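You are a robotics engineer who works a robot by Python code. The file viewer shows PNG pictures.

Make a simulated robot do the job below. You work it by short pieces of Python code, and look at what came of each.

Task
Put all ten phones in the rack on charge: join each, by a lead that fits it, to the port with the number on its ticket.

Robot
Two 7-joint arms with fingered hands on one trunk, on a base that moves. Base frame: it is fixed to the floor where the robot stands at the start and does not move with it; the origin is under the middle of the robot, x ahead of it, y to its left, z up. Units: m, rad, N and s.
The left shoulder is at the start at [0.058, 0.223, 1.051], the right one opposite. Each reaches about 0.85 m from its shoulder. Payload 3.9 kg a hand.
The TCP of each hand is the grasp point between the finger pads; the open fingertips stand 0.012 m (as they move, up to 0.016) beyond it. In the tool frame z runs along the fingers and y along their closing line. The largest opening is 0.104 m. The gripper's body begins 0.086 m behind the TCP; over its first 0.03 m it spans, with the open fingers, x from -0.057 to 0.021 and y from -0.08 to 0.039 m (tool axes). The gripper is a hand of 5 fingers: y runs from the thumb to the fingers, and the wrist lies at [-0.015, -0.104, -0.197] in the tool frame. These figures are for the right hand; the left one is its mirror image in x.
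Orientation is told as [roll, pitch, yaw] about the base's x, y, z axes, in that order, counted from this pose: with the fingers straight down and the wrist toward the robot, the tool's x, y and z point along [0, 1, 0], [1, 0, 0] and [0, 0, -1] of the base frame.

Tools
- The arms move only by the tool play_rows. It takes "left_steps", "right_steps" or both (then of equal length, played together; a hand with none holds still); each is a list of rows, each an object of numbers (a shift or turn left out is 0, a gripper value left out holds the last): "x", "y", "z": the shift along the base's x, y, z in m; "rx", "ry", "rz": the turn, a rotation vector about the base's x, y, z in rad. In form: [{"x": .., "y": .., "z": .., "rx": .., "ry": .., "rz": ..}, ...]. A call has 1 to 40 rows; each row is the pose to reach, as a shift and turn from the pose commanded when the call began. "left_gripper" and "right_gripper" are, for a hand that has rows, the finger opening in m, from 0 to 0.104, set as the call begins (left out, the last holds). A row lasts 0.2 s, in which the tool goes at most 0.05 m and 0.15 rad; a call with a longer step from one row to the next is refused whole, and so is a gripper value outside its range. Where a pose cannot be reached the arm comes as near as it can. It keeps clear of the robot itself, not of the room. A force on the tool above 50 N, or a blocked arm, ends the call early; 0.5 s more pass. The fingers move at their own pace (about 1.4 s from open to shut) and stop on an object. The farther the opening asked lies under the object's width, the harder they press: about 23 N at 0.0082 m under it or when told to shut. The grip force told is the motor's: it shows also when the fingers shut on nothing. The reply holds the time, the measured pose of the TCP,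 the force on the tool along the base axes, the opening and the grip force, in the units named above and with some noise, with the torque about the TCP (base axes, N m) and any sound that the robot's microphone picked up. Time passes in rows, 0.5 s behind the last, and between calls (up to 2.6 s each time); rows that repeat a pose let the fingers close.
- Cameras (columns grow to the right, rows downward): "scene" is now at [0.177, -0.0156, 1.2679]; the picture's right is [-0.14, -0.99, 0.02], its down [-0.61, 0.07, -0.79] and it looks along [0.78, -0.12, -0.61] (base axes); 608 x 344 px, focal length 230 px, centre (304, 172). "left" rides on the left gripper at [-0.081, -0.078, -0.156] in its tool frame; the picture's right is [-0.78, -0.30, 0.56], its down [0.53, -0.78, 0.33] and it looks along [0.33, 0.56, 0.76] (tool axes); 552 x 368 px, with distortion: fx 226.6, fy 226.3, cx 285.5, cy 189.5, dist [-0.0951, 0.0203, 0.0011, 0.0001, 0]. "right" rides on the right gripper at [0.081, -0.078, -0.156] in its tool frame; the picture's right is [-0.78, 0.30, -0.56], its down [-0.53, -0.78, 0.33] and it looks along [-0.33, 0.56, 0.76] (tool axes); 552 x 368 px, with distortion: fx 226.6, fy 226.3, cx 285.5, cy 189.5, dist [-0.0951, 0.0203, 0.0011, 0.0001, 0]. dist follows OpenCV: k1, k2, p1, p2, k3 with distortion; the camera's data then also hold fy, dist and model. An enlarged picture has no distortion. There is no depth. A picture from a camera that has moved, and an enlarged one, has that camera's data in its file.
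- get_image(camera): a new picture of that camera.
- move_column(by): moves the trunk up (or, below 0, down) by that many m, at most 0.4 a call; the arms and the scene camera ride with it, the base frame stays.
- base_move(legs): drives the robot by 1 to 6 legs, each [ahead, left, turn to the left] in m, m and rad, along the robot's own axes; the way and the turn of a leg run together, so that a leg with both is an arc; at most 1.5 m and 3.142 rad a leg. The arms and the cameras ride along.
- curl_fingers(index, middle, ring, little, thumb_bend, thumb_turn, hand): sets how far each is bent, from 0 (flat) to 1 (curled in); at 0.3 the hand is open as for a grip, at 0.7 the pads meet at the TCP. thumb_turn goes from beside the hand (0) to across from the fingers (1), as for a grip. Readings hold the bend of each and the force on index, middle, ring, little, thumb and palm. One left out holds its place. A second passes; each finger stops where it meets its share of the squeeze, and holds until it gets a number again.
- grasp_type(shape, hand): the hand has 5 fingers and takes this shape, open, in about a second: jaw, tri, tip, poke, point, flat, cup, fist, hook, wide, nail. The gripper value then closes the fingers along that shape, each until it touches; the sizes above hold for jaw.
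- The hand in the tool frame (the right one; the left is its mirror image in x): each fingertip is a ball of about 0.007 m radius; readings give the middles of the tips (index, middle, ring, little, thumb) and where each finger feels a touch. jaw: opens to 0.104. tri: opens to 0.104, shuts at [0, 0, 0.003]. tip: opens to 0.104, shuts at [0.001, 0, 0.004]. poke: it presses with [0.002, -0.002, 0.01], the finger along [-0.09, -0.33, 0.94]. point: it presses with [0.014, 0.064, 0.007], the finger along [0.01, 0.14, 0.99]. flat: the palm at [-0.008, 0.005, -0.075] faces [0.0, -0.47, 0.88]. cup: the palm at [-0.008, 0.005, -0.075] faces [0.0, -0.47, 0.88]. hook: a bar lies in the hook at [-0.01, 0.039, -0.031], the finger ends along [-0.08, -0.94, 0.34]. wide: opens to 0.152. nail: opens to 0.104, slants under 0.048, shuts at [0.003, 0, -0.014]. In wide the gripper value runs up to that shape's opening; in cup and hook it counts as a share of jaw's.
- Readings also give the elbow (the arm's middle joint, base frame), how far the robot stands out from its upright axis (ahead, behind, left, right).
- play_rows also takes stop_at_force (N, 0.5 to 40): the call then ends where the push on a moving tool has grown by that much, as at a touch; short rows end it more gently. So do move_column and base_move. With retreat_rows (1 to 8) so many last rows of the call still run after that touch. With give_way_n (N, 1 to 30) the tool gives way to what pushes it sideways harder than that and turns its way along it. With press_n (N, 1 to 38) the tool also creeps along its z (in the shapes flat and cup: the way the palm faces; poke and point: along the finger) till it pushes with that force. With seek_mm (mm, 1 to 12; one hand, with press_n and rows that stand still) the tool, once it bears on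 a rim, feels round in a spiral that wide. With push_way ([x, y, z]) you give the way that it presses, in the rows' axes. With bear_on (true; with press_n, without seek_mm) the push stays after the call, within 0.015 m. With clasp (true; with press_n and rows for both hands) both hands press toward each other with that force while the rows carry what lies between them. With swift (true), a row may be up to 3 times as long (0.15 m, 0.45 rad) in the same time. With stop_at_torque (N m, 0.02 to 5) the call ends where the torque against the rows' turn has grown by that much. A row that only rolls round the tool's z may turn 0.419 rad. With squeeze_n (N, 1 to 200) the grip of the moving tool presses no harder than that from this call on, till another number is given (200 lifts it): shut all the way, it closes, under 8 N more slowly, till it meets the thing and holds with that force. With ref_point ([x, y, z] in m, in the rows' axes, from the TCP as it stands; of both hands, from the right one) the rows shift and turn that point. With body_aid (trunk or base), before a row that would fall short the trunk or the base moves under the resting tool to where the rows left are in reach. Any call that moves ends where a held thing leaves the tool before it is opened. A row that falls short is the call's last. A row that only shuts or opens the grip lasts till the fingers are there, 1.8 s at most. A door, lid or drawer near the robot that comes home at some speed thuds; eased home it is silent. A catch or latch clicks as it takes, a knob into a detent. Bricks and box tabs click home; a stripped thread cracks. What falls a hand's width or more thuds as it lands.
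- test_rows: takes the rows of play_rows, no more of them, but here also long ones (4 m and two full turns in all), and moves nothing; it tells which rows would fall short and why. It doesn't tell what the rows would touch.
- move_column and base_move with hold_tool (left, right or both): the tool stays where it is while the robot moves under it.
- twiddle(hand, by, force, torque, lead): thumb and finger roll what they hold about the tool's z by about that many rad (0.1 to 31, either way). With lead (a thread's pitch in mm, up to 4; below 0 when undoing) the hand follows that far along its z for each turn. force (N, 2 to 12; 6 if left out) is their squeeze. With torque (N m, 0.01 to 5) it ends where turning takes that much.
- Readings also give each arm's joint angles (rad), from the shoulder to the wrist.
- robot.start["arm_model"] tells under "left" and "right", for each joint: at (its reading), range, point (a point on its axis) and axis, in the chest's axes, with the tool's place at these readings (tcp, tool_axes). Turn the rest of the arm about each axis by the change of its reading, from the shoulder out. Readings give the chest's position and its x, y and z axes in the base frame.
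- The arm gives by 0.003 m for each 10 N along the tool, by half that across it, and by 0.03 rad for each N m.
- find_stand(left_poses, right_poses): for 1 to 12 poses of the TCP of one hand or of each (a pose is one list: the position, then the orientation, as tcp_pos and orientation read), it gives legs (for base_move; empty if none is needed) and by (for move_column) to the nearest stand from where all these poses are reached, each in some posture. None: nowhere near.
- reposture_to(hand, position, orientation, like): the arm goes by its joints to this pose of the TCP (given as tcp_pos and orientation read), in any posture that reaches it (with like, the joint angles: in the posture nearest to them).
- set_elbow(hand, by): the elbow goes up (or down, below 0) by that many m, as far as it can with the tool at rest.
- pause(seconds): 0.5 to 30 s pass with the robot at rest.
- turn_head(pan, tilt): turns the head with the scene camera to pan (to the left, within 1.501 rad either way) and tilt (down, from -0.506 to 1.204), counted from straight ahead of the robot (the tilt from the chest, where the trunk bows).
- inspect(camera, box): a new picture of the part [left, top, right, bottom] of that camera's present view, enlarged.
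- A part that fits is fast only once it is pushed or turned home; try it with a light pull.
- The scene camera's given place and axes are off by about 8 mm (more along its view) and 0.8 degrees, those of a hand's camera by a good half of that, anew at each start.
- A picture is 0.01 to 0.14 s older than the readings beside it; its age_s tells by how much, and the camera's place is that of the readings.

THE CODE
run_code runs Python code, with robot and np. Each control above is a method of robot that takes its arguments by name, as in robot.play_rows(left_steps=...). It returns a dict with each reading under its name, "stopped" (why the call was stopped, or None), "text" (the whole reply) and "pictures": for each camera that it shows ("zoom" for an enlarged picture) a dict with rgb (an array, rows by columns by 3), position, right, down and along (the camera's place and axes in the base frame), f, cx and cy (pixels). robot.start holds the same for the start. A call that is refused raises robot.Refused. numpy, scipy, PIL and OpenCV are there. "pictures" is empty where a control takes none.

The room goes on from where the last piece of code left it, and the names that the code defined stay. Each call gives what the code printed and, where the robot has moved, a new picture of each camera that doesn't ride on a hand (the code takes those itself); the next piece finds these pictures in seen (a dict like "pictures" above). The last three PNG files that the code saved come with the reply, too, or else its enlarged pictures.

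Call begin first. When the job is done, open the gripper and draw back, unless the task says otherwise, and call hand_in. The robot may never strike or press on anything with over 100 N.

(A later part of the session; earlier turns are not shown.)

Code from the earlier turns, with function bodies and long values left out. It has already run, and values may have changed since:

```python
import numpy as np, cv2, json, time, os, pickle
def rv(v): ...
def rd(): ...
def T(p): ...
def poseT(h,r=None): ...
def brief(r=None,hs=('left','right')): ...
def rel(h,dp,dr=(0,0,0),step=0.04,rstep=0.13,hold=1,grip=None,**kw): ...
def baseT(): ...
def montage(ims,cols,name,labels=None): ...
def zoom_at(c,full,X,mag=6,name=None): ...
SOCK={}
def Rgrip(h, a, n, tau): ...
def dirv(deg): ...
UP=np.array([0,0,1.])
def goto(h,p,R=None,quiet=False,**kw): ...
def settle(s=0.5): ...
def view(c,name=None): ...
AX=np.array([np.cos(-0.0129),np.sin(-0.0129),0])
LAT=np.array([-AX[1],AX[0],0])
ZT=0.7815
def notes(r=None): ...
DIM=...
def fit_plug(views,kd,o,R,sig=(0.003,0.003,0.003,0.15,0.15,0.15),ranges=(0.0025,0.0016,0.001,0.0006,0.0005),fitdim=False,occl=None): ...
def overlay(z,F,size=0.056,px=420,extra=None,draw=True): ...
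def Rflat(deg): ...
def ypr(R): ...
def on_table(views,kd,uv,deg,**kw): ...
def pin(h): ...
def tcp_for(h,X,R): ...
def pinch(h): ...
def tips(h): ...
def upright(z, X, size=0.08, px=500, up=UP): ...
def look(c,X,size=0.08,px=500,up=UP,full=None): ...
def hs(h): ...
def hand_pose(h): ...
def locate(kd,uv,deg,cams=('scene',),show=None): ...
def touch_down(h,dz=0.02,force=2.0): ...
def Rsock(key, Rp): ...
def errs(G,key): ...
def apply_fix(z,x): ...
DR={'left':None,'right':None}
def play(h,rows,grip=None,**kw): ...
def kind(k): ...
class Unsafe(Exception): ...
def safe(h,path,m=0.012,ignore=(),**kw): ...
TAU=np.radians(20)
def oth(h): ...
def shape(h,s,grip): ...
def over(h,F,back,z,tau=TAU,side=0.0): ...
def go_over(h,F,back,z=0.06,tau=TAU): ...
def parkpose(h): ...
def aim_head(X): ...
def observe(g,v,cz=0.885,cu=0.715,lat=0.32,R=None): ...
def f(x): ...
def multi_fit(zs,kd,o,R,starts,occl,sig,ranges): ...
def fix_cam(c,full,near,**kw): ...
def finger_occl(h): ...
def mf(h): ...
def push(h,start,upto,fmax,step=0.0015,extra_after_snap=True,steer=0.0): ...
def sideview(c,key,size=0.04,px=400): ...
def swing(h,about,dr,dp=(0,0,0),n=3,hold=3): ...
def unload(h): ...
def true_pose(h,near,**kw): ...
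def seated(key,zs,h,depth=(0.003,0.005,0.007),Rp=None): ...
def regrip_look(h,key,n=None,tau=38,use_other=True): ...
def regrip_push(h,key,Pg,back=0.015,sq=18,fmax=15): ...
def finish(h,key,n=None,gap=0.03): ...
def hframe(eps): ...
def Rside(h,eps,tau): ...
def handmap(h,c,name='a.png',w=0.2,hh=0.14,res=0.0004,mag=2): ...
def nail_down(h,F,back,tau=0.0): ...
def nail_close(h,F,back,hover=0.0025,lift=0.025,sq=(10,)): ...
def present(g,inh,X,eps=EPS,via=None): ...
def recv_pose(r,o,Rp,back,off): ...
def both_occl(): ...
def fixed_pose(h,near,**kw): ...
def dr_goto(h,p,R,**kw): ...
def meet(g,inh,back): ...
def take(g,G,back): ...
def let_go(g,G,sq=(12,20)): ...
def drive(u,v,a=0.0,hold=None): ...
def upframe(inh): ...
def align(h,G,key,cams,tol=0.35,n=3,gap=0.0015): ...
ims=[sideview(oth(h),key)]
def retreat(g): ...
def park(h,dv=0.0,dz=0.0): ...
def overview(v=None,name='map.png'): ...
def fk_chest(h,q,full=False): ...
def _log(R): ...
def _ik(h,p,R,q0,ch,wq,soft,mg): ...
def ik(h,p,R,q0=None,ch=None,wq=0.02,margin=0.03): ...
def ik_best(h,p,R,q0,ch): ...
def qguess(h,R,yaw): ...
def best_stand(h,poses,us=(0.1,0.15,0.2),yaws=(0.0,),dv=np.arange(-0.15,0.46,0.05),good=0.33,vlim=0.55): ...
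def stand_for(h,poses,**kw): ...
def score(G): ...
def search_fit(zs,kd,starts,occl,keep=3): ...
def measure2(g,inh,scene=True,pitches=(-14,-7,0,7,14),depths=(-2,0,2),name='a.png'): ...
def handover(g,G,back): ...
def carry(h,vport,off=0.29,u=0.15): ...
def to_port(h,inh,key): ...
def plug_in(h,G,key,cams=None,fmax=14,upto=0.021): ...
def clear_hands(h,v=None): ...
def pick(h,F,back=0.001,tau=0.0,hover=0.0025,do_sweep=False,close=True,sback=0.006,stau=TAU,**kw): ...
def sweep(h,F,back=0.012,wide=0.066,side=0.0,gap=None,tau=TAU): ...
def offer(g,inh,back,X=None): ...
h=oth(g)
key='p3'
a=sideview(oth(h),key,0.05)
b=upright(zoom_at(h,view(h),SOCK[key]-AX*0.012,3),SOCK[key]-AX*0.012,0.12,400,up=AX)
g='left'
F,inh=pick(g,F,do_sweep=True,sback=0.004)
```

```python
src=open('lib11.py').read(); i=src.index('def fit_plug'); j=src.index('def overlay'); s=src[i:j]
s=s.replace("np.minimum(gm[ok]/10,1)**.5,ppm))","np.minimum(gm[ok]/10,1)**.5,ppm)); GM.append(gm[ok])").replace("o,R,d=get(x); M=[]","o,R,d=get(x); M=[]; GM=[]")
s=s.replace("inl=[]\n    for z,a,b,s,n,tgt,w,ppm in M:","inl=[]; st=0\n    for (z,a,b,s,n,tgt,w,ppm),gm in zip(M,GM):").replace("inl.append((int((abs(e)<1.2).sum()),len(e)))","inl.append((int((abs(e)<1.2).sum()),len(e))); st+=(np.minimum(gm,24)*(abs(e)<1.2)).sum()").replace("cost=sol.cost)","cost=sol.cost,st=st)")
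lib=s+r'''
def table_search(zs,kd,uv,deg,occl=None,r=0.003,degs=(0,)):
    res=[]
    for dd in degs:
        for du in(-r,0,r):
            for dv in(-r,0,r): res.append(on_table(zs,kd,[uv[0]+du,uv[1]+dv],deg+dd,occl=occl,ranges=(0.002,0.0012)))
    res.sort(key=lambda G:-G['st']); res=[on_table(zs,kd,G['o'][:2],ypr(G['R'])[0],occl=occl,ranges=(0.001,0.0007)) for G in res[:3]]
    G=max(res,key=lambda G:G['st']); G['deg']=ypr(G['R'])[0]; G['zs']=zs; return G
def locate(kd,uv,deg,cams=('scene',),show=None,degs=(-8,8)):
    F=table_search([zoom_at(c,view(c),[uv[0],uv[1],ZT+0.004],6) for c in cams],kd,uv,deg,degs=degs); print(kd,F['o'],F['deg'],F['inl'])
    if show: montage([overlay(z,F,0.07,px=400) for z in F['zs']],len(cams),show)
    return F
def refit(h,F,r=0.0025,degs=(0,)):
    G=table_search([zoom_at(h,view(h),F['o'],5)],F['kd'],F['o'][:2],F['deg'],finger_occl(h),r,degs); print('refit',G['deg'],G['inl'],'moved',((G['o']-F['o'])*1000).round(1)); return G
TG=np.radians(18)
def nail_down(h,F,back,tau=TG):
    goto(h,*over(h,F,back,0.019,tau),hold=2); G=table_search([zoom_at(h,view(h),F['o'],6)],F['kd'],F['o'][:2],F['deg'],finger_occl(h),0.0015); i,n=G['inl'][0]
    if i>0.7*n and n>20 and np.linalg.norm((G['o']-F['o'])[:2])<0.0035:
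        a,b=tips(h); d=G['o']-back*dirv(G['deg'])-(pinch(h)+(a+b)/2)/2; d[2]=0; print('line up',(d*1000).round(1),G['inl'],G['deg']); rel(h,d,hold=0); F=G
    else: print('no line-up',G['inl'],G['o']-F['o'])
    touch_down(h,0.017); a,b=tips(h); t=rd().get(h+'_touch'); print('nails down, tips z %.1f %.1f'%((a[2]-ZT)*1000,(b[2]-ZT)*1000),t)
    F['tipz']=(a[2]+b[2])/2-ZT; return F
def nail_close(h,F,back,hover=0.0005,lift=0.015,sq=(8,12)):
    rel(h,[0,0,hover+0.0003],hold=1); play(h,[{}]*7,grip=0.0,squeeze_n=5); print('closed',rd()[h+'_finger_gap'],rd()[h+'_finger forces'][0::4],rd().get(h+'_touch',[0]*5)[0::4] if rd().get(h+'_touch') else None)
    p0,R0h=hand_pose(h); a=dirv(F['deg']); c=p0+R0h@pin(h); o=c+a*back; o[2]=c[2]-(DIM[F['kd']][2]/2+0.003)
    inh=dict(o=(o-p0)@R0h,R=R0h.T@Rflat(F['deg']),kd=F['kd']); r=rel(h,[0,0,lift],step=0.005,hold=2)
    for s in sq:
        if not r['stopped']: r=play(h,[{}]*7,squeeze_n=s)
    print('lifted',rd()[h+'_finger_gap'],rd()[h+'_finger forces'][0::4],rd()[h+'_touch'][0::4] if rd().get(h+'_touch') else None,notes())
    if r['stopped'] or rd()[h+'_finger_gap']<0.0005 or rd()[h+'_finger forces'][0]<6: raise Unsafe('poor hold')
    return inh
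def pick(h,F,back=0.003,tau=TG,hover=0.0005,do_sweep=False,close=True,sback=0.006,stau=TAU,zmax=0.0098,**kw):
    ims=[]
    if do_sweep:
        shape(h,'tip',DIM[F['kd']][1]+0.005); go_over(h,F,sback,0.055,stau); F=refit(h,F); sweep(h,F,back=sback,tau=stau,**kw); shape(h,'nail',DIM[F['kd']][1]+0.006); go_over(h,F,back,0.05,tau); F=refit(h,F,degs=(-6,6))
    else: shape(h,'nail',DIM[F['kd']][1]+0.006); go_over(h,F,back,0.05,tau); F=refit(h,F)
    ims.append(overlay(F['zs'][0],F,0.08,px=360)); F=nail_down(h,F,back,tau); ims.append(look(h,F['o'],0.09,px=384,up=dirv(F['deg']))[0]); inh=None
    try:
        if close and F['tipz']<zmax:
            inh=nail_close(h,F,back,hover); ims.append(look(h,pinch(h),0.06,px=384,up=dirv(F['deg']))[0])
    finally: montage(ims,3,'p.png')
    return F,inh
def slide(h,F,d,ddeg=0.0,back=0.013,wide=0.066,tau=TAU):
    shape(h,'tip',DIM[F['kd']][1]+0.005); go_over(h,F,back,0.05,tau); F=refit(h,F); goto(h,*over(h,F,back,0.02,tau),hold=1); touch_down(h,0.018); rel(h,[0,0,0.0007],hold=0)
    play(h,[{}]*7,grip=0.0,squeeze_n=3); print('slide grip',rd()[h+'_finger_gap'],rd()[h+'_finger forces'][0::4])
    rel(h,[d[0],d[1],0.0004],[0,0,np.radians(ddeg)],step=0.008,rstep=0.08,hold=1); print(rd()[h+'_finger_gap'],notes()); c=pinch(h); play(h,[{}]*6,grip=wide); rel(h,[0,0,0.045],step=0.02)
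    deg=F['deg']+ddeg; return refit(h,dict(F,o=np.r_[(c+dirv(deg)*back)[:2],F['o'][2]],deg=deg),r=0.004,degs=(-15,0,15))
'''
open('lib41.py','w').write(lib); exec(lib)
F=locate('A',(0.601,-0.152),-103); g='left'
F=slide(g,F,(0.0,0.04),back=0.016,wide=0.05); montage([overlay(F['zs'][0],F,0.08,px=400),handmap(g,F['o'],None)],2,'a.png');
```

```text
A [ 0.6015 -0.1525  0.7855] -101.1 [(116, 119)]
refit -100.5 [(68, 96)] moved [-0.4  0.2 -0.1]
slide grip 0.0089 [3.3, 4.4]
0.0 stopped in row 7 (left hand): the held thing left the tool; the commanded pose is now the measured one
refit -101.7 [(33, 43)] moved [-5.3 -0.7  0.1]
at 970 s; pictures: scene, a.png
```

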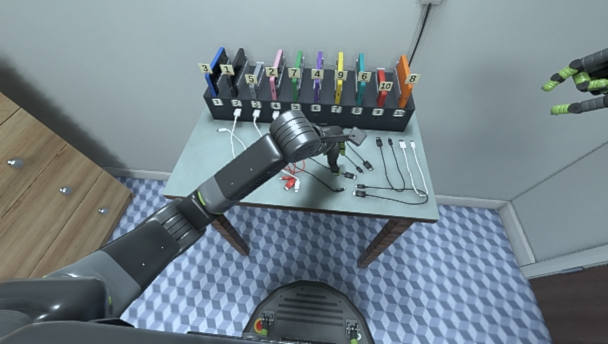

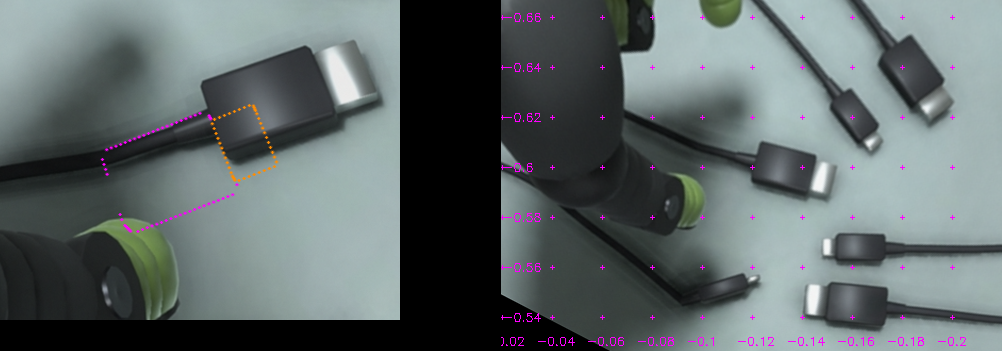

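```python
F=refit(g,dict(F,o=np.array([0.5965,-0.1445,ZT+0.004]),deg=-102),degs=(-6,6))
F,inh=pick(g,F,back=0.004,do_sweep=True,sback=0.006); brief(hs=[g])
```

```text
refit -105.1 [(77, 114)] moved [-1.   0.7  0.4]
refit -103.4 [(71, 82)] moved [ 2.  -1.5 -0.5]
sweep at tips z 6.0 8.2
refit -103.4 [(69, 83)] moved [0.1 0.5 0. ]
line up [-0.7 -1.3  0. ] [(78, 103)] -104.2
nails down, tips z 7.3 6.7 [None, None, None, None, [0.0023, -0.0207, -0.0079]]
closed 0.0114 [4.2, 4.4] [[-0.0022, 0.0074, -0.0126], [-0.0027, -0.0092, -0.0139]]
lifted 0.0104 [10.8, 10.8] [[0.0002, 0.0067, -0.009], [-0.0009, -0.0093, -0.0109]] 
left p [ 0.5979 -0.1438  0.7898] rpy [-0.313  0.001 -0.233] F [ 0.1  0.2 -0.9] gap 0.0104 grip 12.0 q [0.663, 0.15, -0.946, 1.775, 0.302, -1.323, 0.934]
at 996 s; pictures: scene, p.png
```

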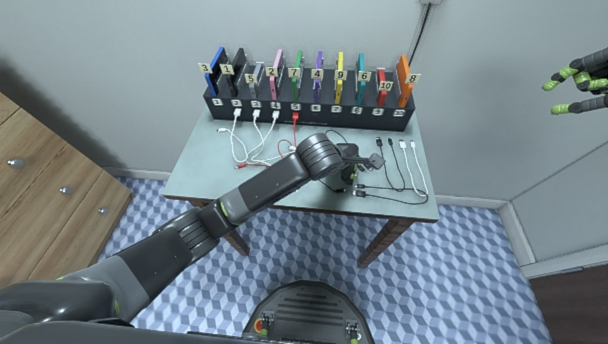

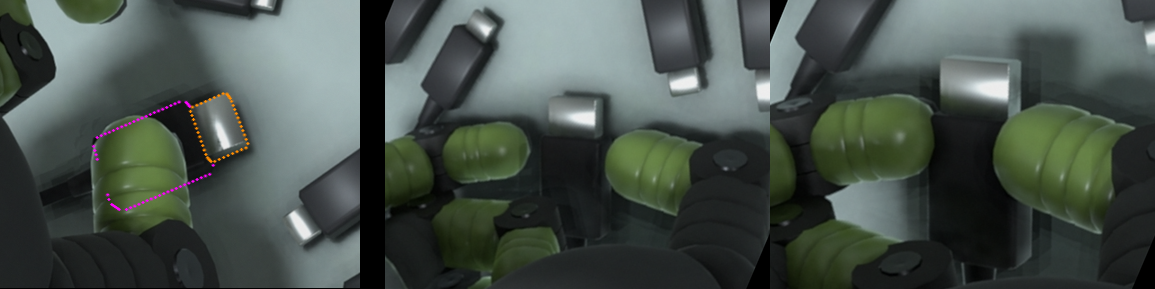

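```python
lib=r'''
def search_fit(zs,kd,starts,occl,keep=3):
    res=[fit_plug(zs,kd,o,R,sig=(0.002,0.0015,0.002,0.08,0.1,0.08),ranges=(0.0018,0.001),occl=occl) for o,R in starts]; res.sort(key=lambda G:-G['st'])
    res=[fit_plug(zs,kd,G['o'],G['R'],sig=(0.002,0.0015,0.002,0.08,0.1,0.08),ranges=(0.001,0.0007,0.0005),occl=occl) for G in res[:keep]]
    return max(res,key=lambda G:G['st'])
def offer(g,inh,back,X=None):
    X=[0.625,baseT()[1],0.935] if X is None else X; present(g,inh,X); meet(g,inh,back); return measure2(g,inh,pitches=(-10,0,10),depths=(-3,-1,1,3))
'''
open('lib42.py','w').write(lib); exec(lib)
G=offer(g,inh,0.019); brief()
```

```text
fix left [ 0.  -0.1  0.8  1.2  0.  -0.3] n 5 worst 0.07
  fix right [-0.1 -0.1  0.4  0.7 -0.1  0.2] n 5 worst 0.03
plug shift [-0.5 -1.5 -0.1] [-19.5  10.    1.3] [(42, 53), (55, 64), (82, 84)] giver pinch [-4.7 -0.8  6.5]
left p [ 0.623  -0.0547  0.9331] rpy [-1.872  1.059  0.014] F [ 0.3 -0.2 -0.8] gap 0.0098 grip 12.1 q [0.316, 0.244, -0.325, 2.054, 0.864, -1.131, 2.168]
right p [ 0.6062 -0.0971  0.9235] rpy [2.199 1.043 0.011] F [0.  0.7 0.3] gap 0.0268 grip 0.3 q [0.178, 0.536, -0.496, 2.189, 0.572, -0.672, 2.695]
at 1009 s; pictures: scene, a.png
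```

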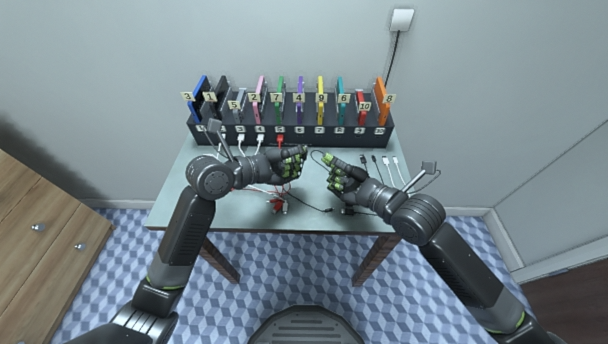

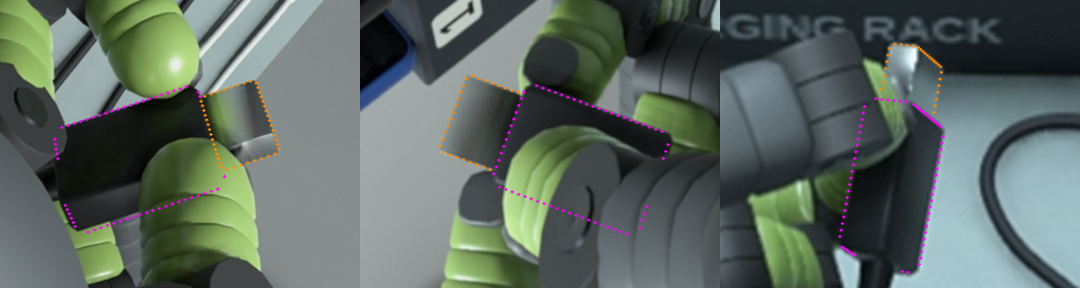

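```python
inh=handover(g,G,0.0192); h=oth(g); key='p1'
p,R=poseT(h); safe(h,[(p+[0,0,0.12],R),(np.array([0.60,p[1],1.21]),Rside(h,40,36))],step=0.02,hold=6); aim_head([0.62,-0.05,0.95]); hs(h)
```

```text
in place [-4.5 -8.1 -0.2] [0.0, 0.1, 0.1, 0.0, 0.1, 0.1] [12.3, 0.0, 0.0, 0.0, 20.8, 0.1] [None, None, None, None, [0.0055, -0.0239, 0.0121]] 
receiver closed 0.0137 [3.8, 0.0, 0.0, 0.0, 5.2, 0.1] [-0.8  0.5  0.6] contact-centre [[-0.4, -5.5, -0.9], [1.7, 5.6, 0.1]]
held 0.0114 [18.8, 0.1, 0.0, 0.0, 18.6, 0.0] contact-centre [[-1.2, -4.2, 0.7], [1.5, 5.5, 0.1]] 
right pinch [ 0.6039 -0.0417  1.2136] tips z 423.2 440.9 F [-0.4  0.8 -0.4] meanF None gap 0.0113 grip 20.4 ff [18.2, 0.0, 0.0, 0.1, 18.2, 0.0]
at 1033 s; pictures: scene
```

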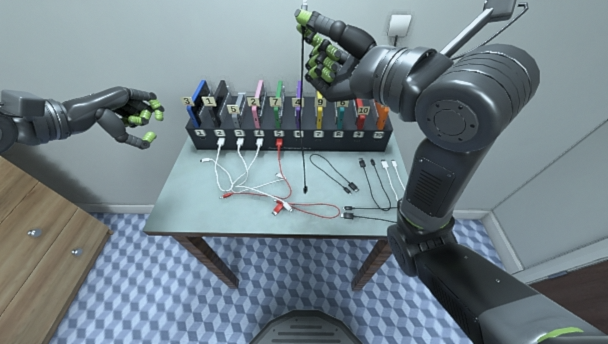

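```python
lib=r'''
def take(g,G,back):
    r=oth(g); p,R=recv_pose(r,G['o'],G['R'],back,0.018); dr_goto(r,p,R,step=0.012,hold=1)
    p,R=recv_pose(r,G['o'],G['R'],back,0.0); p0,R0_,_=DR[r]; d=p-p0; rel(r,d*0.6,step=0.004,hold=1); left=d*0.4; short=np.zeros(3)
    for k in range(4):
        rel(r,left/4,step=0.004,hold=2); f=mf(r)
        if np.linalg.norm(f)>3: short=left*(3-k)/4+left/4*0.5; rel(r,-left/8,hold=1); print('touch between the hands',f.round(1),'short by',np.linalg.norm(short).round(4)); break
    p=p-short; print('in place',mf(r).round(1),rd()[g+'_finger forces'][0::4],rd().get(r+'_touch'),notes())
    inh=dict(o=(G['o']-p)@R,R=R.T@G['R'],kd=G['kd'])
    if np.linalg.norm(short)>0.003: raise Unsafe('hands meet too early')
    play(r,[{}]*7,grip=0.0,squeeze_n=5); t=np.array(rd()[r+'_fingertips']); c=rd().get(r+'_touch')
    print('receiver closed',rd()[r+'_finger_gap'],rd()[r+'_finger forces'][0::4],mf(r).round(1),'contact-centre',[None if c is None or c[i] is None else ((np.array(c[i])-t[i])*1000).round(1).tolist() for i in(0,4)])
    return inh
'''
open('lib43.py','w').write(lib); exec(lib)
park('left',0.1,0.0); drive(0.15,0.27); settle(2)
p,R=poseT(h); safe(h,[(np.array([0.575,0.275,1.2]),R)],step=0.01,hold=8); safe(h,[(np.array([0.575,0.275,1.165]),R),(np.array([0.64,0.265,1.10]),R),(np.array([0.68,0.26,0.97]),Rside(h,30,36))],step=0.012)
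drive(0.15,0.53,hold=h); aim_head([0.68,0.25,0.85]); G=to_port(h,inh,key)
```

```text
base [ 0.1472  0.2657 -0.0055] 
base [0.1473 0.5297 0.0045] 
  fix right [ 0.3  0.1  1.5  1.9 -0.8  0.6] n 5 worst 0.1
  fix left [ 0.9  1.2 -0.5  0.3 -0.2  0.4] n 3 worst 0.07
plug shift [-0.5  0.6  1.6] [-0.4 -0.3  4.7] [(72, 94), (81, 86)] pinch in plug [-18.7   1.   -1.5]
  tip-socket mm (in,left,up) [-33.74   1.75   0.65] rot deg (roll,pitch,yaw) [-0.4 -0.   4.6]
at 1067 s; pictures: scene, a.png
```

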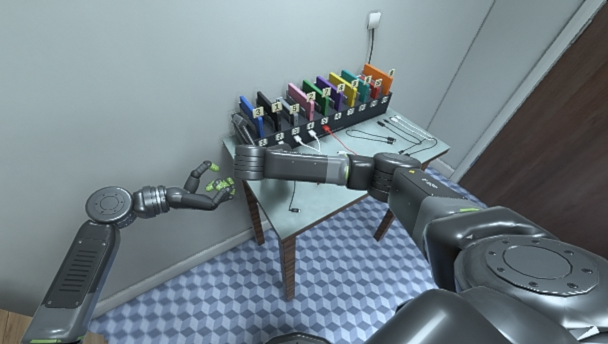

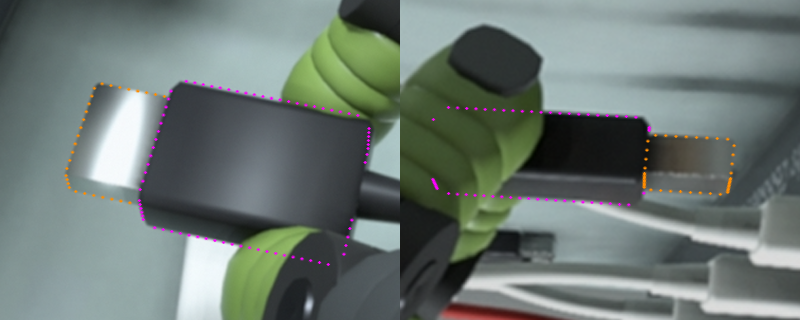

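```python
G,res=plug_in(h,G,key)
lib=r'''
def clear_hands(h,v=-0.05):
    g=oth(h); retreat(g); park(h,0.15,0.04); p,R=parkpose(g); safe(g,[(p+[0,0,0.03],R)],ignore=('room',)); drive(0.15,v); park('right',0.22,0.06); park('left',0.22,0.06)
'''
open('lib44.py','w').write(lib); exec(lib)
if res[1]: finish(h,key); clear_hands(h); overview()
```

```text
fix right [ 0.6 -0.   0.1  1.3  0.2 -0.2] n 5 worst 0.07
  fix left [ 0.9  1.3 -0.5  0.3 -0.2  0.4] n 3 worst 0.06
plug shift [-0.   0.1  0.2] [-1.1  0.2 -0.3] [(63, 92), (72, 77)] pinch in plug [-18.7   0.8  -1.7]
  tip-socket mm (in,left,up) [-2.96  0.8   0.75] rot deg (roll,pitch,yaw) [-1.1 -0.1  1. ]
  fix right [ 0.1  0.2 -0.   0.4 -0.3 -0.1] n 5 worst 0.04
  fix left [ 0.9  0.8 -0.4  0.1  0.2  0.3] n 2 worst 0.01
plug shift [0. 0. 0.] [ 0.3 -0.   0.2] [(75, 94), (71, 83)] pinch in plug [-18.7   0.9  -1.7]
  tip-socket mm (in,left,up) [-1.19  0.79 -0.12] rot deg (roll,pitch,yaw) [-0.7 -0.1  1.3]
  fix right [-0.4 -0.7  0.1  0.2 -0.6  0.2] n 5 worst 0.05
  fix left [ 0.8  1.  -0.5  0.1  0.4  0.3] n 3 worst 0.04
plug shift [0.1 0.  0.1] [ 0.2 -0.6  0.4] [(64, 91), (65, 77)] pinch in plug [-18.7   1.   -1.6]
  tip-socket mm (in,left,up) [-1.98 -0.3   0.28] rot deg (roll,pitch,yaw) [-0.5 -0.7  1.6]
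push  1.0:[-0.7, -0.3, -0.3]  2.5:[-2.4, -0.4, 0.0]  4.0:[-2.8, -0.6, 0.0]  5.5:[-4.4, -0.5, -0.0]  7.0:[-6.0, -0.7, -0.4]  8.5:[-7.8, -1.8, -0.3]  10.0:[-9.1, -2.2, -0.2]  11.5:[-9.6, -1.8, -0.6]  13.0:[-10.5, -2.2, -0.4]  14.5:[-11.7, -1.8, -0.3]  16.0:[-12.6, -1.9, -0.3]  17.5:[-13.7, -0.9, -0.6]  19.0:[-14.5, -0.7, -0.2]
at 1085 s; pictures: scene, a.png
```

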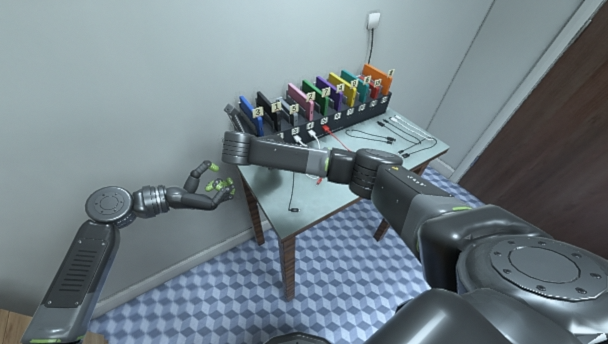

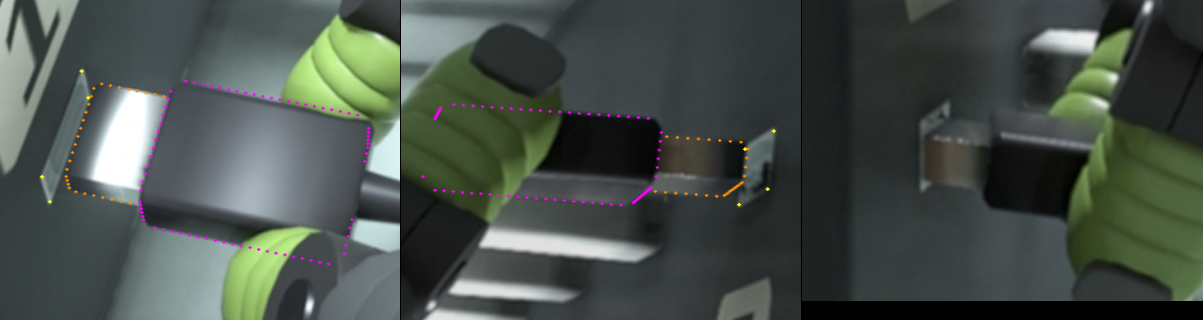

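```python
lib=r'''
def loaded(h,key,cams,depth=(0.002,0.004,0.006),Rp=None):
    zs=[]
    for c in cams:
        full=view(c); zs.append(apply_fix(zoom_at(c,full,SOCK[key]-AX*0.012,6),fix_cam(c,full,SOCK[key],skip=(key,),n=4)))
    kd=kind(key); Rs=Rsock(key,np.array([AX,LAT,UP]).T if Rp is None else Rp); L=DIM[kd][4]; occl=finger_occl(h); res=[]
    for d in depth:
        for w in([0,0,0],[0,0.11,0],[0,-0.11,0],[0,0,0.11],[0,0,-0.11],[0,.1,.1],[0,-.1,.1],[0,.1,-.1],[0,-.1,-.1]):
            R=rv(w)@Rs; res.append(fit_plug(zs,kd,SOCK[key]-R[:,0]*(L-d),R,sig=(0.002,0.0007,0.0007,0.05,0.06,0.06),ranges=(0.0014,0.0008),occl=occl))
    res.sort(key=lambda G:-G['st']); G=res[0]; G=fit_plug(zs,kd,G['o'],G['R'],sig=(0.002,0.0007,0.0007,0.05,0.06,0.06),ranges=(0.0008,0.0005),occl=occl)
    G['err']=errs(G,key); print('  fit',G['inl']); G['ims']=[overlay(z,G,0.05,px=400) for z in zs]; return G
def straighten(h,P,back=0.018,gain=1.0):
    e,w=P['err']; arm=back+DIM[P['kd']][4]-e[0]/1000; d=(LAT*np.sin(np.radians(w[2]))-UP*np.sin(np.radians(w[1])))*arm*gain
    rel(h,d,step=0.0007,hold=3); print('straighten by',(d*1000).round(1),mf(h).round(1),notes())
'''
open('lib45.py','w').write(lib); exec(lib)
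P=loaded(h,key,[h,oth(h)]); montage(P['ims'],2,'a.png'); rel(h,-AX*0.004,step=0.002,hold=3); print(mf(h).round(1))
```

```text
fix right [ 0.   0.2  0.5  0.9 -0.1  0.2] n 3 worst 0.05
  fix left [ 0.9  0.4 -0.5  0.3 -0.6  0.3] n 2 worst 0.03
  tip-socket mm (in,left,up) [ 3.62  0.08 -0.38] rot deg (roll,pitch,yaw) [-1.8 -6.2 10.1]
  fit [(47, 66), (43, 48)]
[-8.7 -1.9 -0.4]
at 1087 s; pictures: scene, a.png
```

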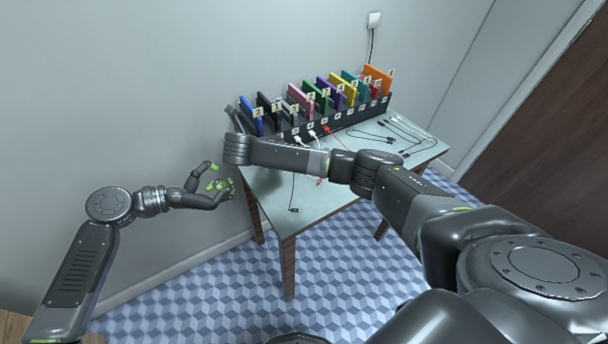

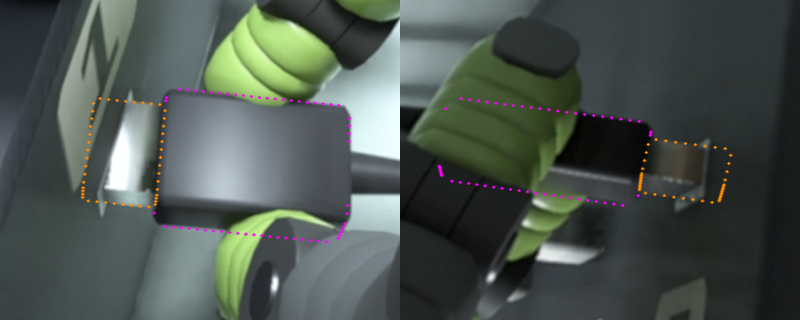

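```python
straighten(h,P,back=0.013); res=push(h,0,0.009,13); P=loaded(h,key,[h,oth(h)],depth=(0.004,0.007,0.009)); montage(P['ims'],2,'a.png');
```

```text
straighten by [0.  3.2 2. ] [-8.7 -3.7 -1.5] 
push  1.5:[-10.5, -3.2, -1.7]  3.0:[-12.6, -3.7, -2.1]  4.5:[-14.1, -3.1, -1.7]
  fix right [ 0.3  0.5  0.5  0.3 -0.6  0.1] n 2 worst 0.03
  fix left [ 0.2  0.9  0.2 -0.  -0.1  0.1] n 2 worst 0.02
  tip-socket mm (in,left,up) [ 3.74  0.05 -0.46] rot deg (roll,pitch,yaw) [-1.1 -3.   9.2]
  fit [(45, 65), (34, 45)]
at 1092 s; pictures: scene, a.png
```

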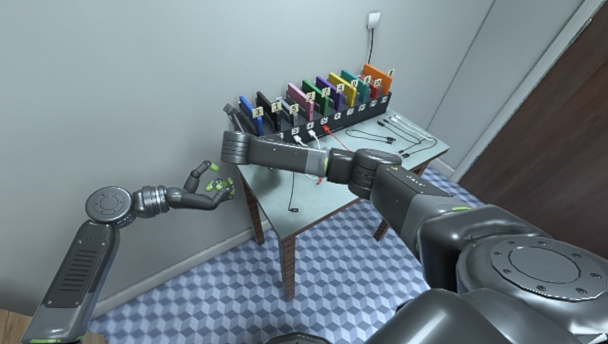

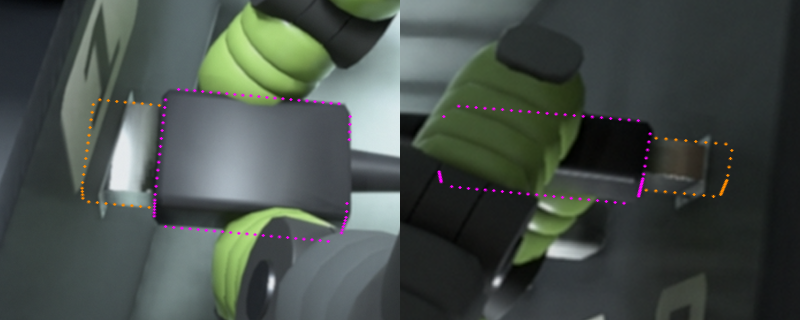

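```python
rel(h,-AX*0.005,step=0.002,hold=3); print(mf(h).round(1))
for i in range(3):
    swing(h,SOCK[key],[0,0,np.radians(-3.5)]); print(mf(h).round(1),notes())
res=push(h,0,0.012,14); P=loaded(h,key,[h,oth(h)],depth=(0.004,0.007,0.009)); montage(P['ims'],2,'a.png');
```

```text
[-8.3 -4.1 -1.9]
[-6.1 -2.7 -0.8] 
[-6.2 -2.7 -0.7] 
[-8.1 -2.4 -0.7] 
push  1.5:[-9.2, -1.9, -0.5]  3.0:[-11.4, -2.4, -0.9]  4.5:[-14.3, -2.8, -1.4]
  fix right [0. 0. 0. 0. 0. 0.] n 0 worst None
   FEW LANDMARKS   fix right [0. 0. 0. 0. 0. 0.] [] 

  fix left [ 0.8  1.8 -0.5  0.3 -0.6  0.4] n 2 worst 0.05
  tip-socket mm (in,left,up) [ 3.8  -0.68 -0.61] rot deg (roll,pitch,yaw) [-2.3 -0.9  0.2]
  fit [(43, 66), (28, 40)]
at 1100 s; pictures: scene, a.png
```

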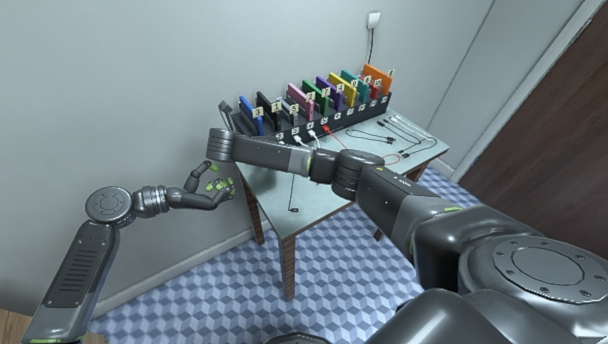

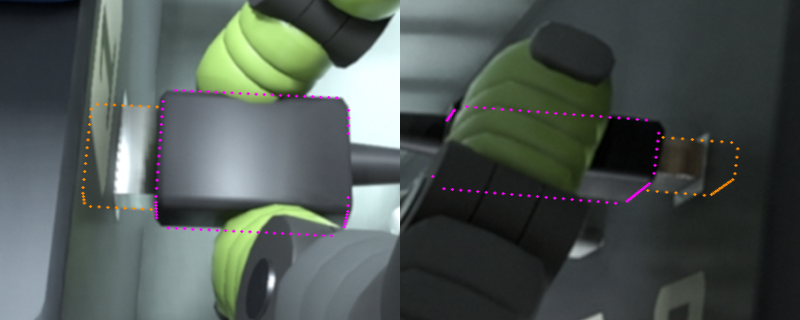

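```python
for i in range(4):
    f=mf(h); r=rel(h,LAT*np.clip(f@LAT,-3,3)*0.0003+UP*np.clip(f[2],-3,3)*0.0003,step=0.0007,hold=3); print(mf(h).round(1),notes())
    if 'snap' in notes() or -mf(h)[0]<11: break
if 'snap' not in notes(): res=push(h,0,0.012,16)
P=loaded(h,key,[h,oth(h)],depth=(0.004,0.007,0.009)); montage(P['ims'],2,'a.png');
```

```text
[-13.8  -3.   -1.2] 
[-12.9  -1.2  -0.6] 
[-13.2  -0.7  -0.6] 
[-14.   -1.2  -0.5] 
push  1.5:[-14.6, -0.0, -0.1]  3.0:[-16.2, -0.9, -0.7]
  fix right [0. 0. 0. 0. 0. 0.] n 0 worst None
   FEW LANDMARKS   fix right [0. 0. 0. 0. 0. 0.] [] 

  fix left [ 0.8  1.7 -0.6  0.3 -0.6  0.4] n 2 worst 0.05
  tip-socket mm (in,left,up) [ 4.22 -0.67 -0.1 ] rot deg (roll,pitch,yaw) [-0.9 -5.7  0.7]
  fit [(24, 48), (29, 45)]
at 1106 s; pictures: scene, a.png
```

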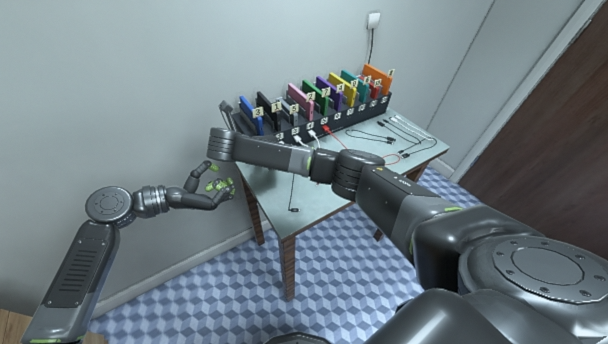

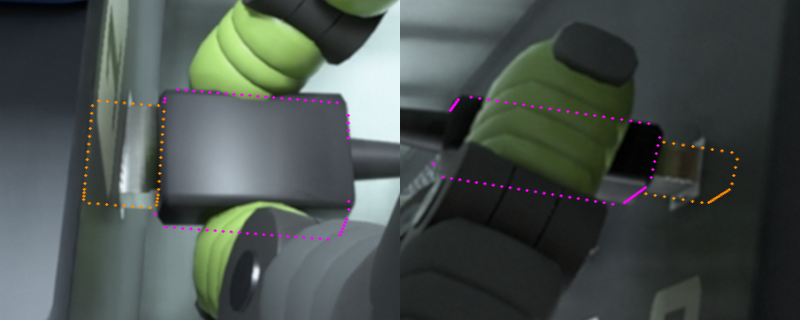

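```python
rel(h,-AX*0.006,step=0.002,hold=3); log=[mf(h).round(1).tolist()]
for i in range(9):
    rel(h,-AX*0.001,hold=3); f=mf(h); log.append(f.round(1).tolist())
    if f[0]>1.5: break
print(log); P=loaded(h,key,[h,oth(h)],depth=(0.0,0.002,0.004)); montage(P['ims'],2,'a.png');
```

```text
[[-8.0, -1.0, -0.1], [-6.4, -0.5, -1.0], [-2.9, -0.7, -0.2], [-2.9, -1.1, -0.2], [0.1, -0.9, 0.9], [2.9, -1.4, 1.1]]
  fix right [0. 0. 0. 0. 0. 0.] n 0 worst None
   FEW LANDMARKS   fix right [0. 0. 0. 0. 0. 0.] [] 

  fix left [ 0.9  2.  -1.   0.5 -0.8  0.4] n 2 worst 0.06
  tip-socket mm (in,left,up) [ 4.72 -0.56 -0.18] rot deg (roll,pitch,yaw) [-0.9 -3.8 -0.3]
  fit [(34, 64), (42, 44)]
at 1113 s; pictures: scene, a.png
```

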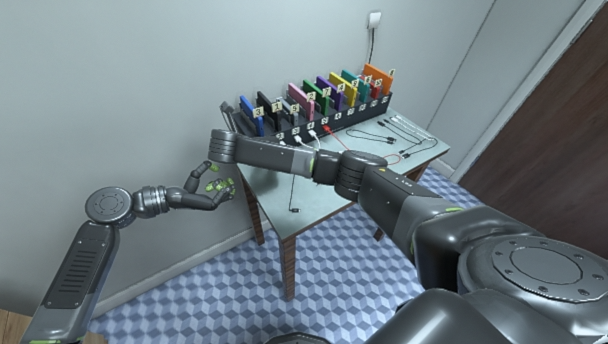

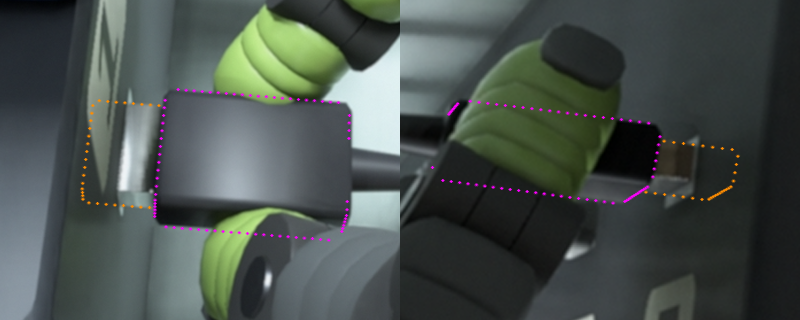

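```python
rel(h,AX*0.001,hold=3); print(mf(h).round(1)); play(h,[{}]*4,grip=0.028,squeeze_n=5)
R=Rgrip(h,AX,UP,np.radians(36)); X=SOCK[key]-AX*0.036+UP*0.022
p0,R0_=poseT(h); safe(h,[(p0-AX*0.012+UP*0.02,R0_),(tcp_for(h,X,R),R)],m=-0.003,step=0.01,hold=3)
true_pose(h,SOCK[key],skip=(key,)); P=loaded(h,key,[h,oth(h)],depth=(0.003,0.005)); ims=P['ims']
lib=r'''
def regrip(h,key,Pg,back=0.018,sq=22):
    Xp=Pg['o']-Pg['R'][:,0]*back; cur=DR[h][0]+DR[h][1]@pin(h); d=Xp-cur
    rel(h,d*0.3+AX*(d@AX)*0.5,step=0.01,hold=0); cur=DR[h][0]+DR[h][1]@pin(h); rel(h,Xp-cur,step=0.006,hold=2)
    if np.linalg.norm(mf(h))>3: raise Unsafe('touched on the way to the plug')
    play(h,[{}]*7,grip=0.0,squeeze_n=5); play(h,[{}]*4,squeeze_n=12); play(h,[{}]*4,squeeze_n=sq); print('regrip',rd()[h+'_finger_gap'],rd()[h+'_finger forces'][0::4],mf(h).round(1))
    e=SOCK[key]-Xp; e-=AX*(e@AX); rel(h,e,step=0.001,hold=3); print(' straightened by',(e*1000).round(1),mf(h).round(1))
'''
open('lib46.py','w').write(lib); exec(lib)
if 3<P['err'][0][0]<6 and score(P)>40:
    regrip(h,key,P); res=push(h,0,0.02,19); P=loaded(h,key,[h,oth(h)],depth=(0.005,0.007,0.009)); ims+=P['ims']
montage(ims,4,'a.png');
```

```text
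[ 2.3 -1.   1.4]
Traceback (most recent call last):
  File "code106", line 4, in <module>
    p0,R0_=poseT(h); safe(h,[(p0-AX*0.012+UP*0.02,R0_),(tcp_for(h,X,R),R)],m=-0.003,step=0.01,hold=3)
                     ~~~~^^^^^^^^^^^^^^^^^^^^^^^^^^^^^^^^^^^^^^^^^^^^^^^^^^^^^^^^^^^^^^^^^^^^^^^^^^^^
Unsafe: right too near: {'other': (0.016, 12)}
at 1115 s; pictures: scene
```

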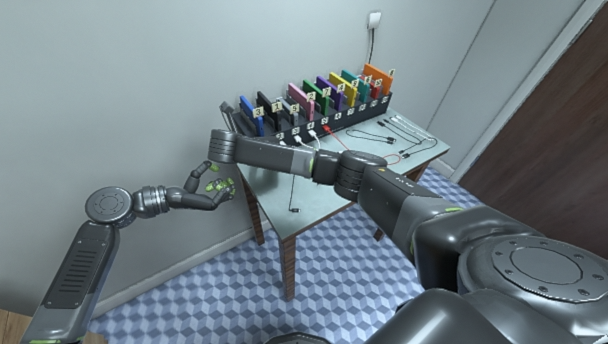

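```python
rel('left',[0,0.02,0]); p0,R0_=poseT(h); safe(h,[(p0-AX*0.012+UP*0.02,R0_),(tcp_for(h,X,R),R)],m=-0.003,step=0.01,hold=3)
true_pose(h,SOCK[key],skip=(key,)); P=loaded(h,key,[h,oth(h)],depth=(0.003,0.005)); ims=P['ims']
lib=r'''
def regrip(h,key,Pg,back=0.018,sq=22):
    Xp=Pg['o']-Pg['R'][:,0]*back; cur=DR[h][0]+DR[h][1]@pin(h); d=Xp-cur
    rel(h,d*0.3+AX*(d@AX)*0.5,step=0.01,hold=0); cur=DR[h][0]+DR[h][1]@pin(h); rel(h,Xp-cur,step=0.006,hold=2)
    if np.linalg.norm(mf(h))>3: raise Unsafe('touched on the way to the plug')
    play(h,[{}]*7,grip=0.0,squeeze_n=5); play(h,[{}]*4,squeeze_n=12); play(h,[{}]*4,squeeze_n=sq); print('regrip',rd()[h+'_finger_gap'],rd()[h+'_finger forces'][0::4],mf(h).round(1))
    e=SOCK[key]-Xp; e-=AX*(e@AX); rel(h,e,step=0.001,hold=3); print(' straightened by',(e*1000).round(1),mf(h).round(1))
'''
open('lib46.py','w').write(lib); exec(lib)
if 3<P['err'][0][0]<6 and score(P)>40:
    regrip(h,key,P); res=push(h,0,0.02,19); P=loaded(h,key,[h,oth(h)],depth=(0.005,0.007,0.009)); ims+=P['ims']
montage(ims,4,'a.png');
```

```text
fix right [ 0.6 -1.  -0.1  0.8  0.1  1. ] n 5 worst 0.08
  fix right [ 0.6 -1.  -0.1  1.1  0.2  0.7] n 4 worst 0.08
  fix left [ 0.6  1.  -0.5  0.3 -0.8  0.3] n 2 worst 0.05
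  tip-socket mm (in,left,up) [4.72 0.1  0.08] rot deg (roll,pitch,yaw) [ 0.6 -4.4  0.3]
  fit [(65, 83), (82, 90)]
regrip 0.0054 [22.4, 21.2] [-1.8 -1.7  0.6]
 straightened by [0. 0. 2.] [-1.4 -1.4 -0.9]
push  1.5:[-3.6, -1.1, -1.1]  3.0:[-6.4, -1.9, -0.1]  4.5:[-8.2, -2.1, -0.6]  6.0:[-9.6, -2.8, -0.2]  7.5:[-11.4, -3.3, -0.2]  9.0:[-12.2, -2.5, 0.2]  10.5:[-12.8, -2.7, -0.2]  12.0:[-14.1, -2.2, 0.0]  13.5:[-15.9, -2.1, 1.4]  15.0:[-16.4, -1.4, 0.5]  16.5:[-16.0, -1.6, 0.4]  18.0:[-16.8, -2.0, -0.0]  19.5:[-17.3, -0.9, 0.6]  21.0:[-18.3, -1.1, 0.5]
  fix right [ 0.3  0.2  0.9  0.1 -0.1  0. ] n 2 worst 0.01
  fix left [ 2.   0.3 -0.5  0.4 -1.1  0.8] n 2 worst 0.06
  tip-socket mm (in,left,up) [ 5.07  0.04 -0.25] rot deg (roll,pitch,yaw) [-2.6 -1.6  5.2]
  fit [(46, 54), (18, 19)]
at 1141 s; pictures: scene, a.png
```

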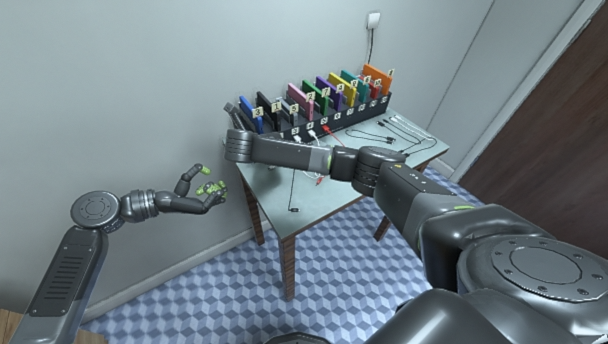

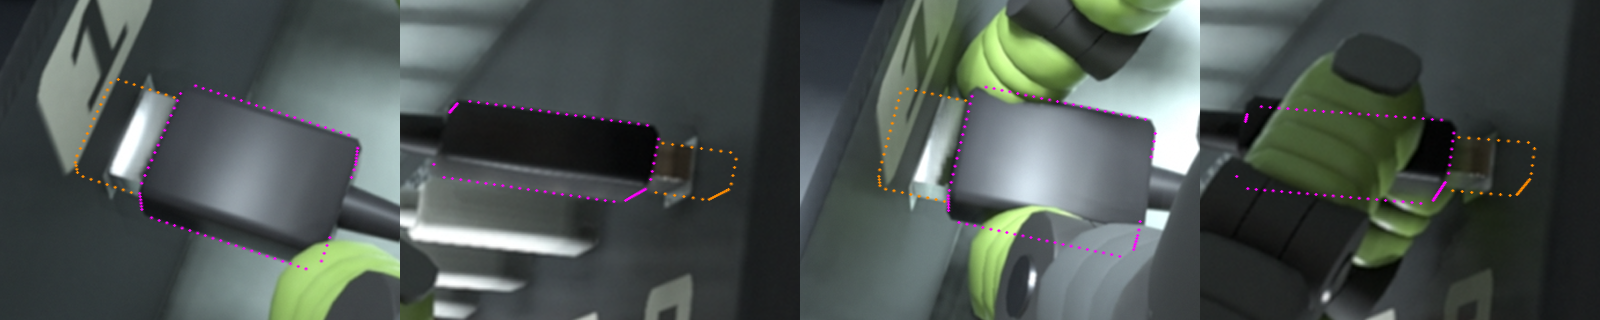

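```python
rel(h,-AX*0.009,step=0.002,hold=3); unload(h); play(h,[{}]*4,grip=0.028,squeeze_n=5)
R=Rgrip(h,AX,UP,np.radians(36)); X=SOCK[key]-AX*0.045+UP*0.02
p0,R0_=poseT(h); safe(h,[(p0-AX*0.012+UP*0.02,R0_),(tcp_for(h,X,R),R)],m=-0.003,step=0.01,hold=3)
true_pose(h,SOCK[key],skip=(key,)); P=loaded(h,key,[h,oth(h)],depth=(0.004,0.006)); ims=P['ims']
Xp=P['o']-P['R'][:,0]*0.0325; cur=DR[h][0]+DR[h][1]@pin(h); rel(h,Xp-cur,step=0.006,hold=2); play(h,[{}]*7,grip=0.0,squeeze_n=6); hs(h); print(rd().get(h+'_touch'))
e=SOCK[key]-Xp; e-=AX*(e@AX); rel(h,e*0.7,step=0.001,hold=3); print(e*1000,mf(h).round(1))
res=push(h,0,0.018,15); print(rd().get(h+'_touch'),rd()[h+'_finger_gap'],T(rd()[h+'_torque']))
P=loaded(h,key,[h,oth(h)],depth=(0.005,0.007,0.009)); ims+=P['ims']; montage(ims,4,'a.png');
```

```text
unloaded [-0.9  0.4 -0.2]
  fix right [-0.  -0.7  0.8  1.4 -0.4  0.3] n 5 worst 0.07
  fix right [-0.  -0.7  0.8  1.3 -0.5  0.3] n 4 worst 0.08
  fix left [ 0.7  0.2  0.3 -0.  -0.5  0.3] n 2 worst 0.02
  tip-socket mm (in,left,up) [5.35 0.3  0.16] rot deg (roll,pitch,yaw) [ 0.3 -2.2  6.7]
  fit [(65, 93), (69, 79)]
right pinch [0.7492 0.2689 0.829 ] tips z 47.0 47.9 F [0.  2.2 0.6] meanF [-0.14  0.79  0.01] gap 0.0017 grip 4.5 ff [2.7, 0.0, 0.1, 0.0, 3.8, 0.0] 
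[[0.0017, 0.0017, 0.0029], None, None, None, [0.0026, -0.0018, 0.0027]]
[0.0587 4.5511 1.4749] [0.4 0.2 0. ]
push  1.5:[-2.8, -0.2, -0.6]  3.0:[-4.6, -0.5, -0.3]  4.5:[-6.7, -0.8, 0.6]  6.0:[-8.3, -0.9, -0.0]  7.5:[-11.0, -1.0, 0.4]  9.0:[-13.4, -1.5, 0.2]  10.5:[-15.6, -1.2, 0.1]
[[0.0028, 0.0061, 0.0054], None, None, None, [-0.0002, -0.002, 0.0019]] 0.0 [-0.0231  0.0563 -0.1   ]
  fix right [-0.6 -0.5  0.6  1.1 -0.7  0.3] n 4 worst 0.06
  fix left [ 1.7  0.8 -1.4  0.6 -0.4  0.7] n 2 worst 0.03
  tip-socket mm (in,left,up) [ 5.63  0.24 -0.04] rot deg (roll,pitch,yaw) [0.7 0.2 7.5]
  fit [(52, 68), (68, 79)]
at 1162 s; pictures: scene, a.png
```

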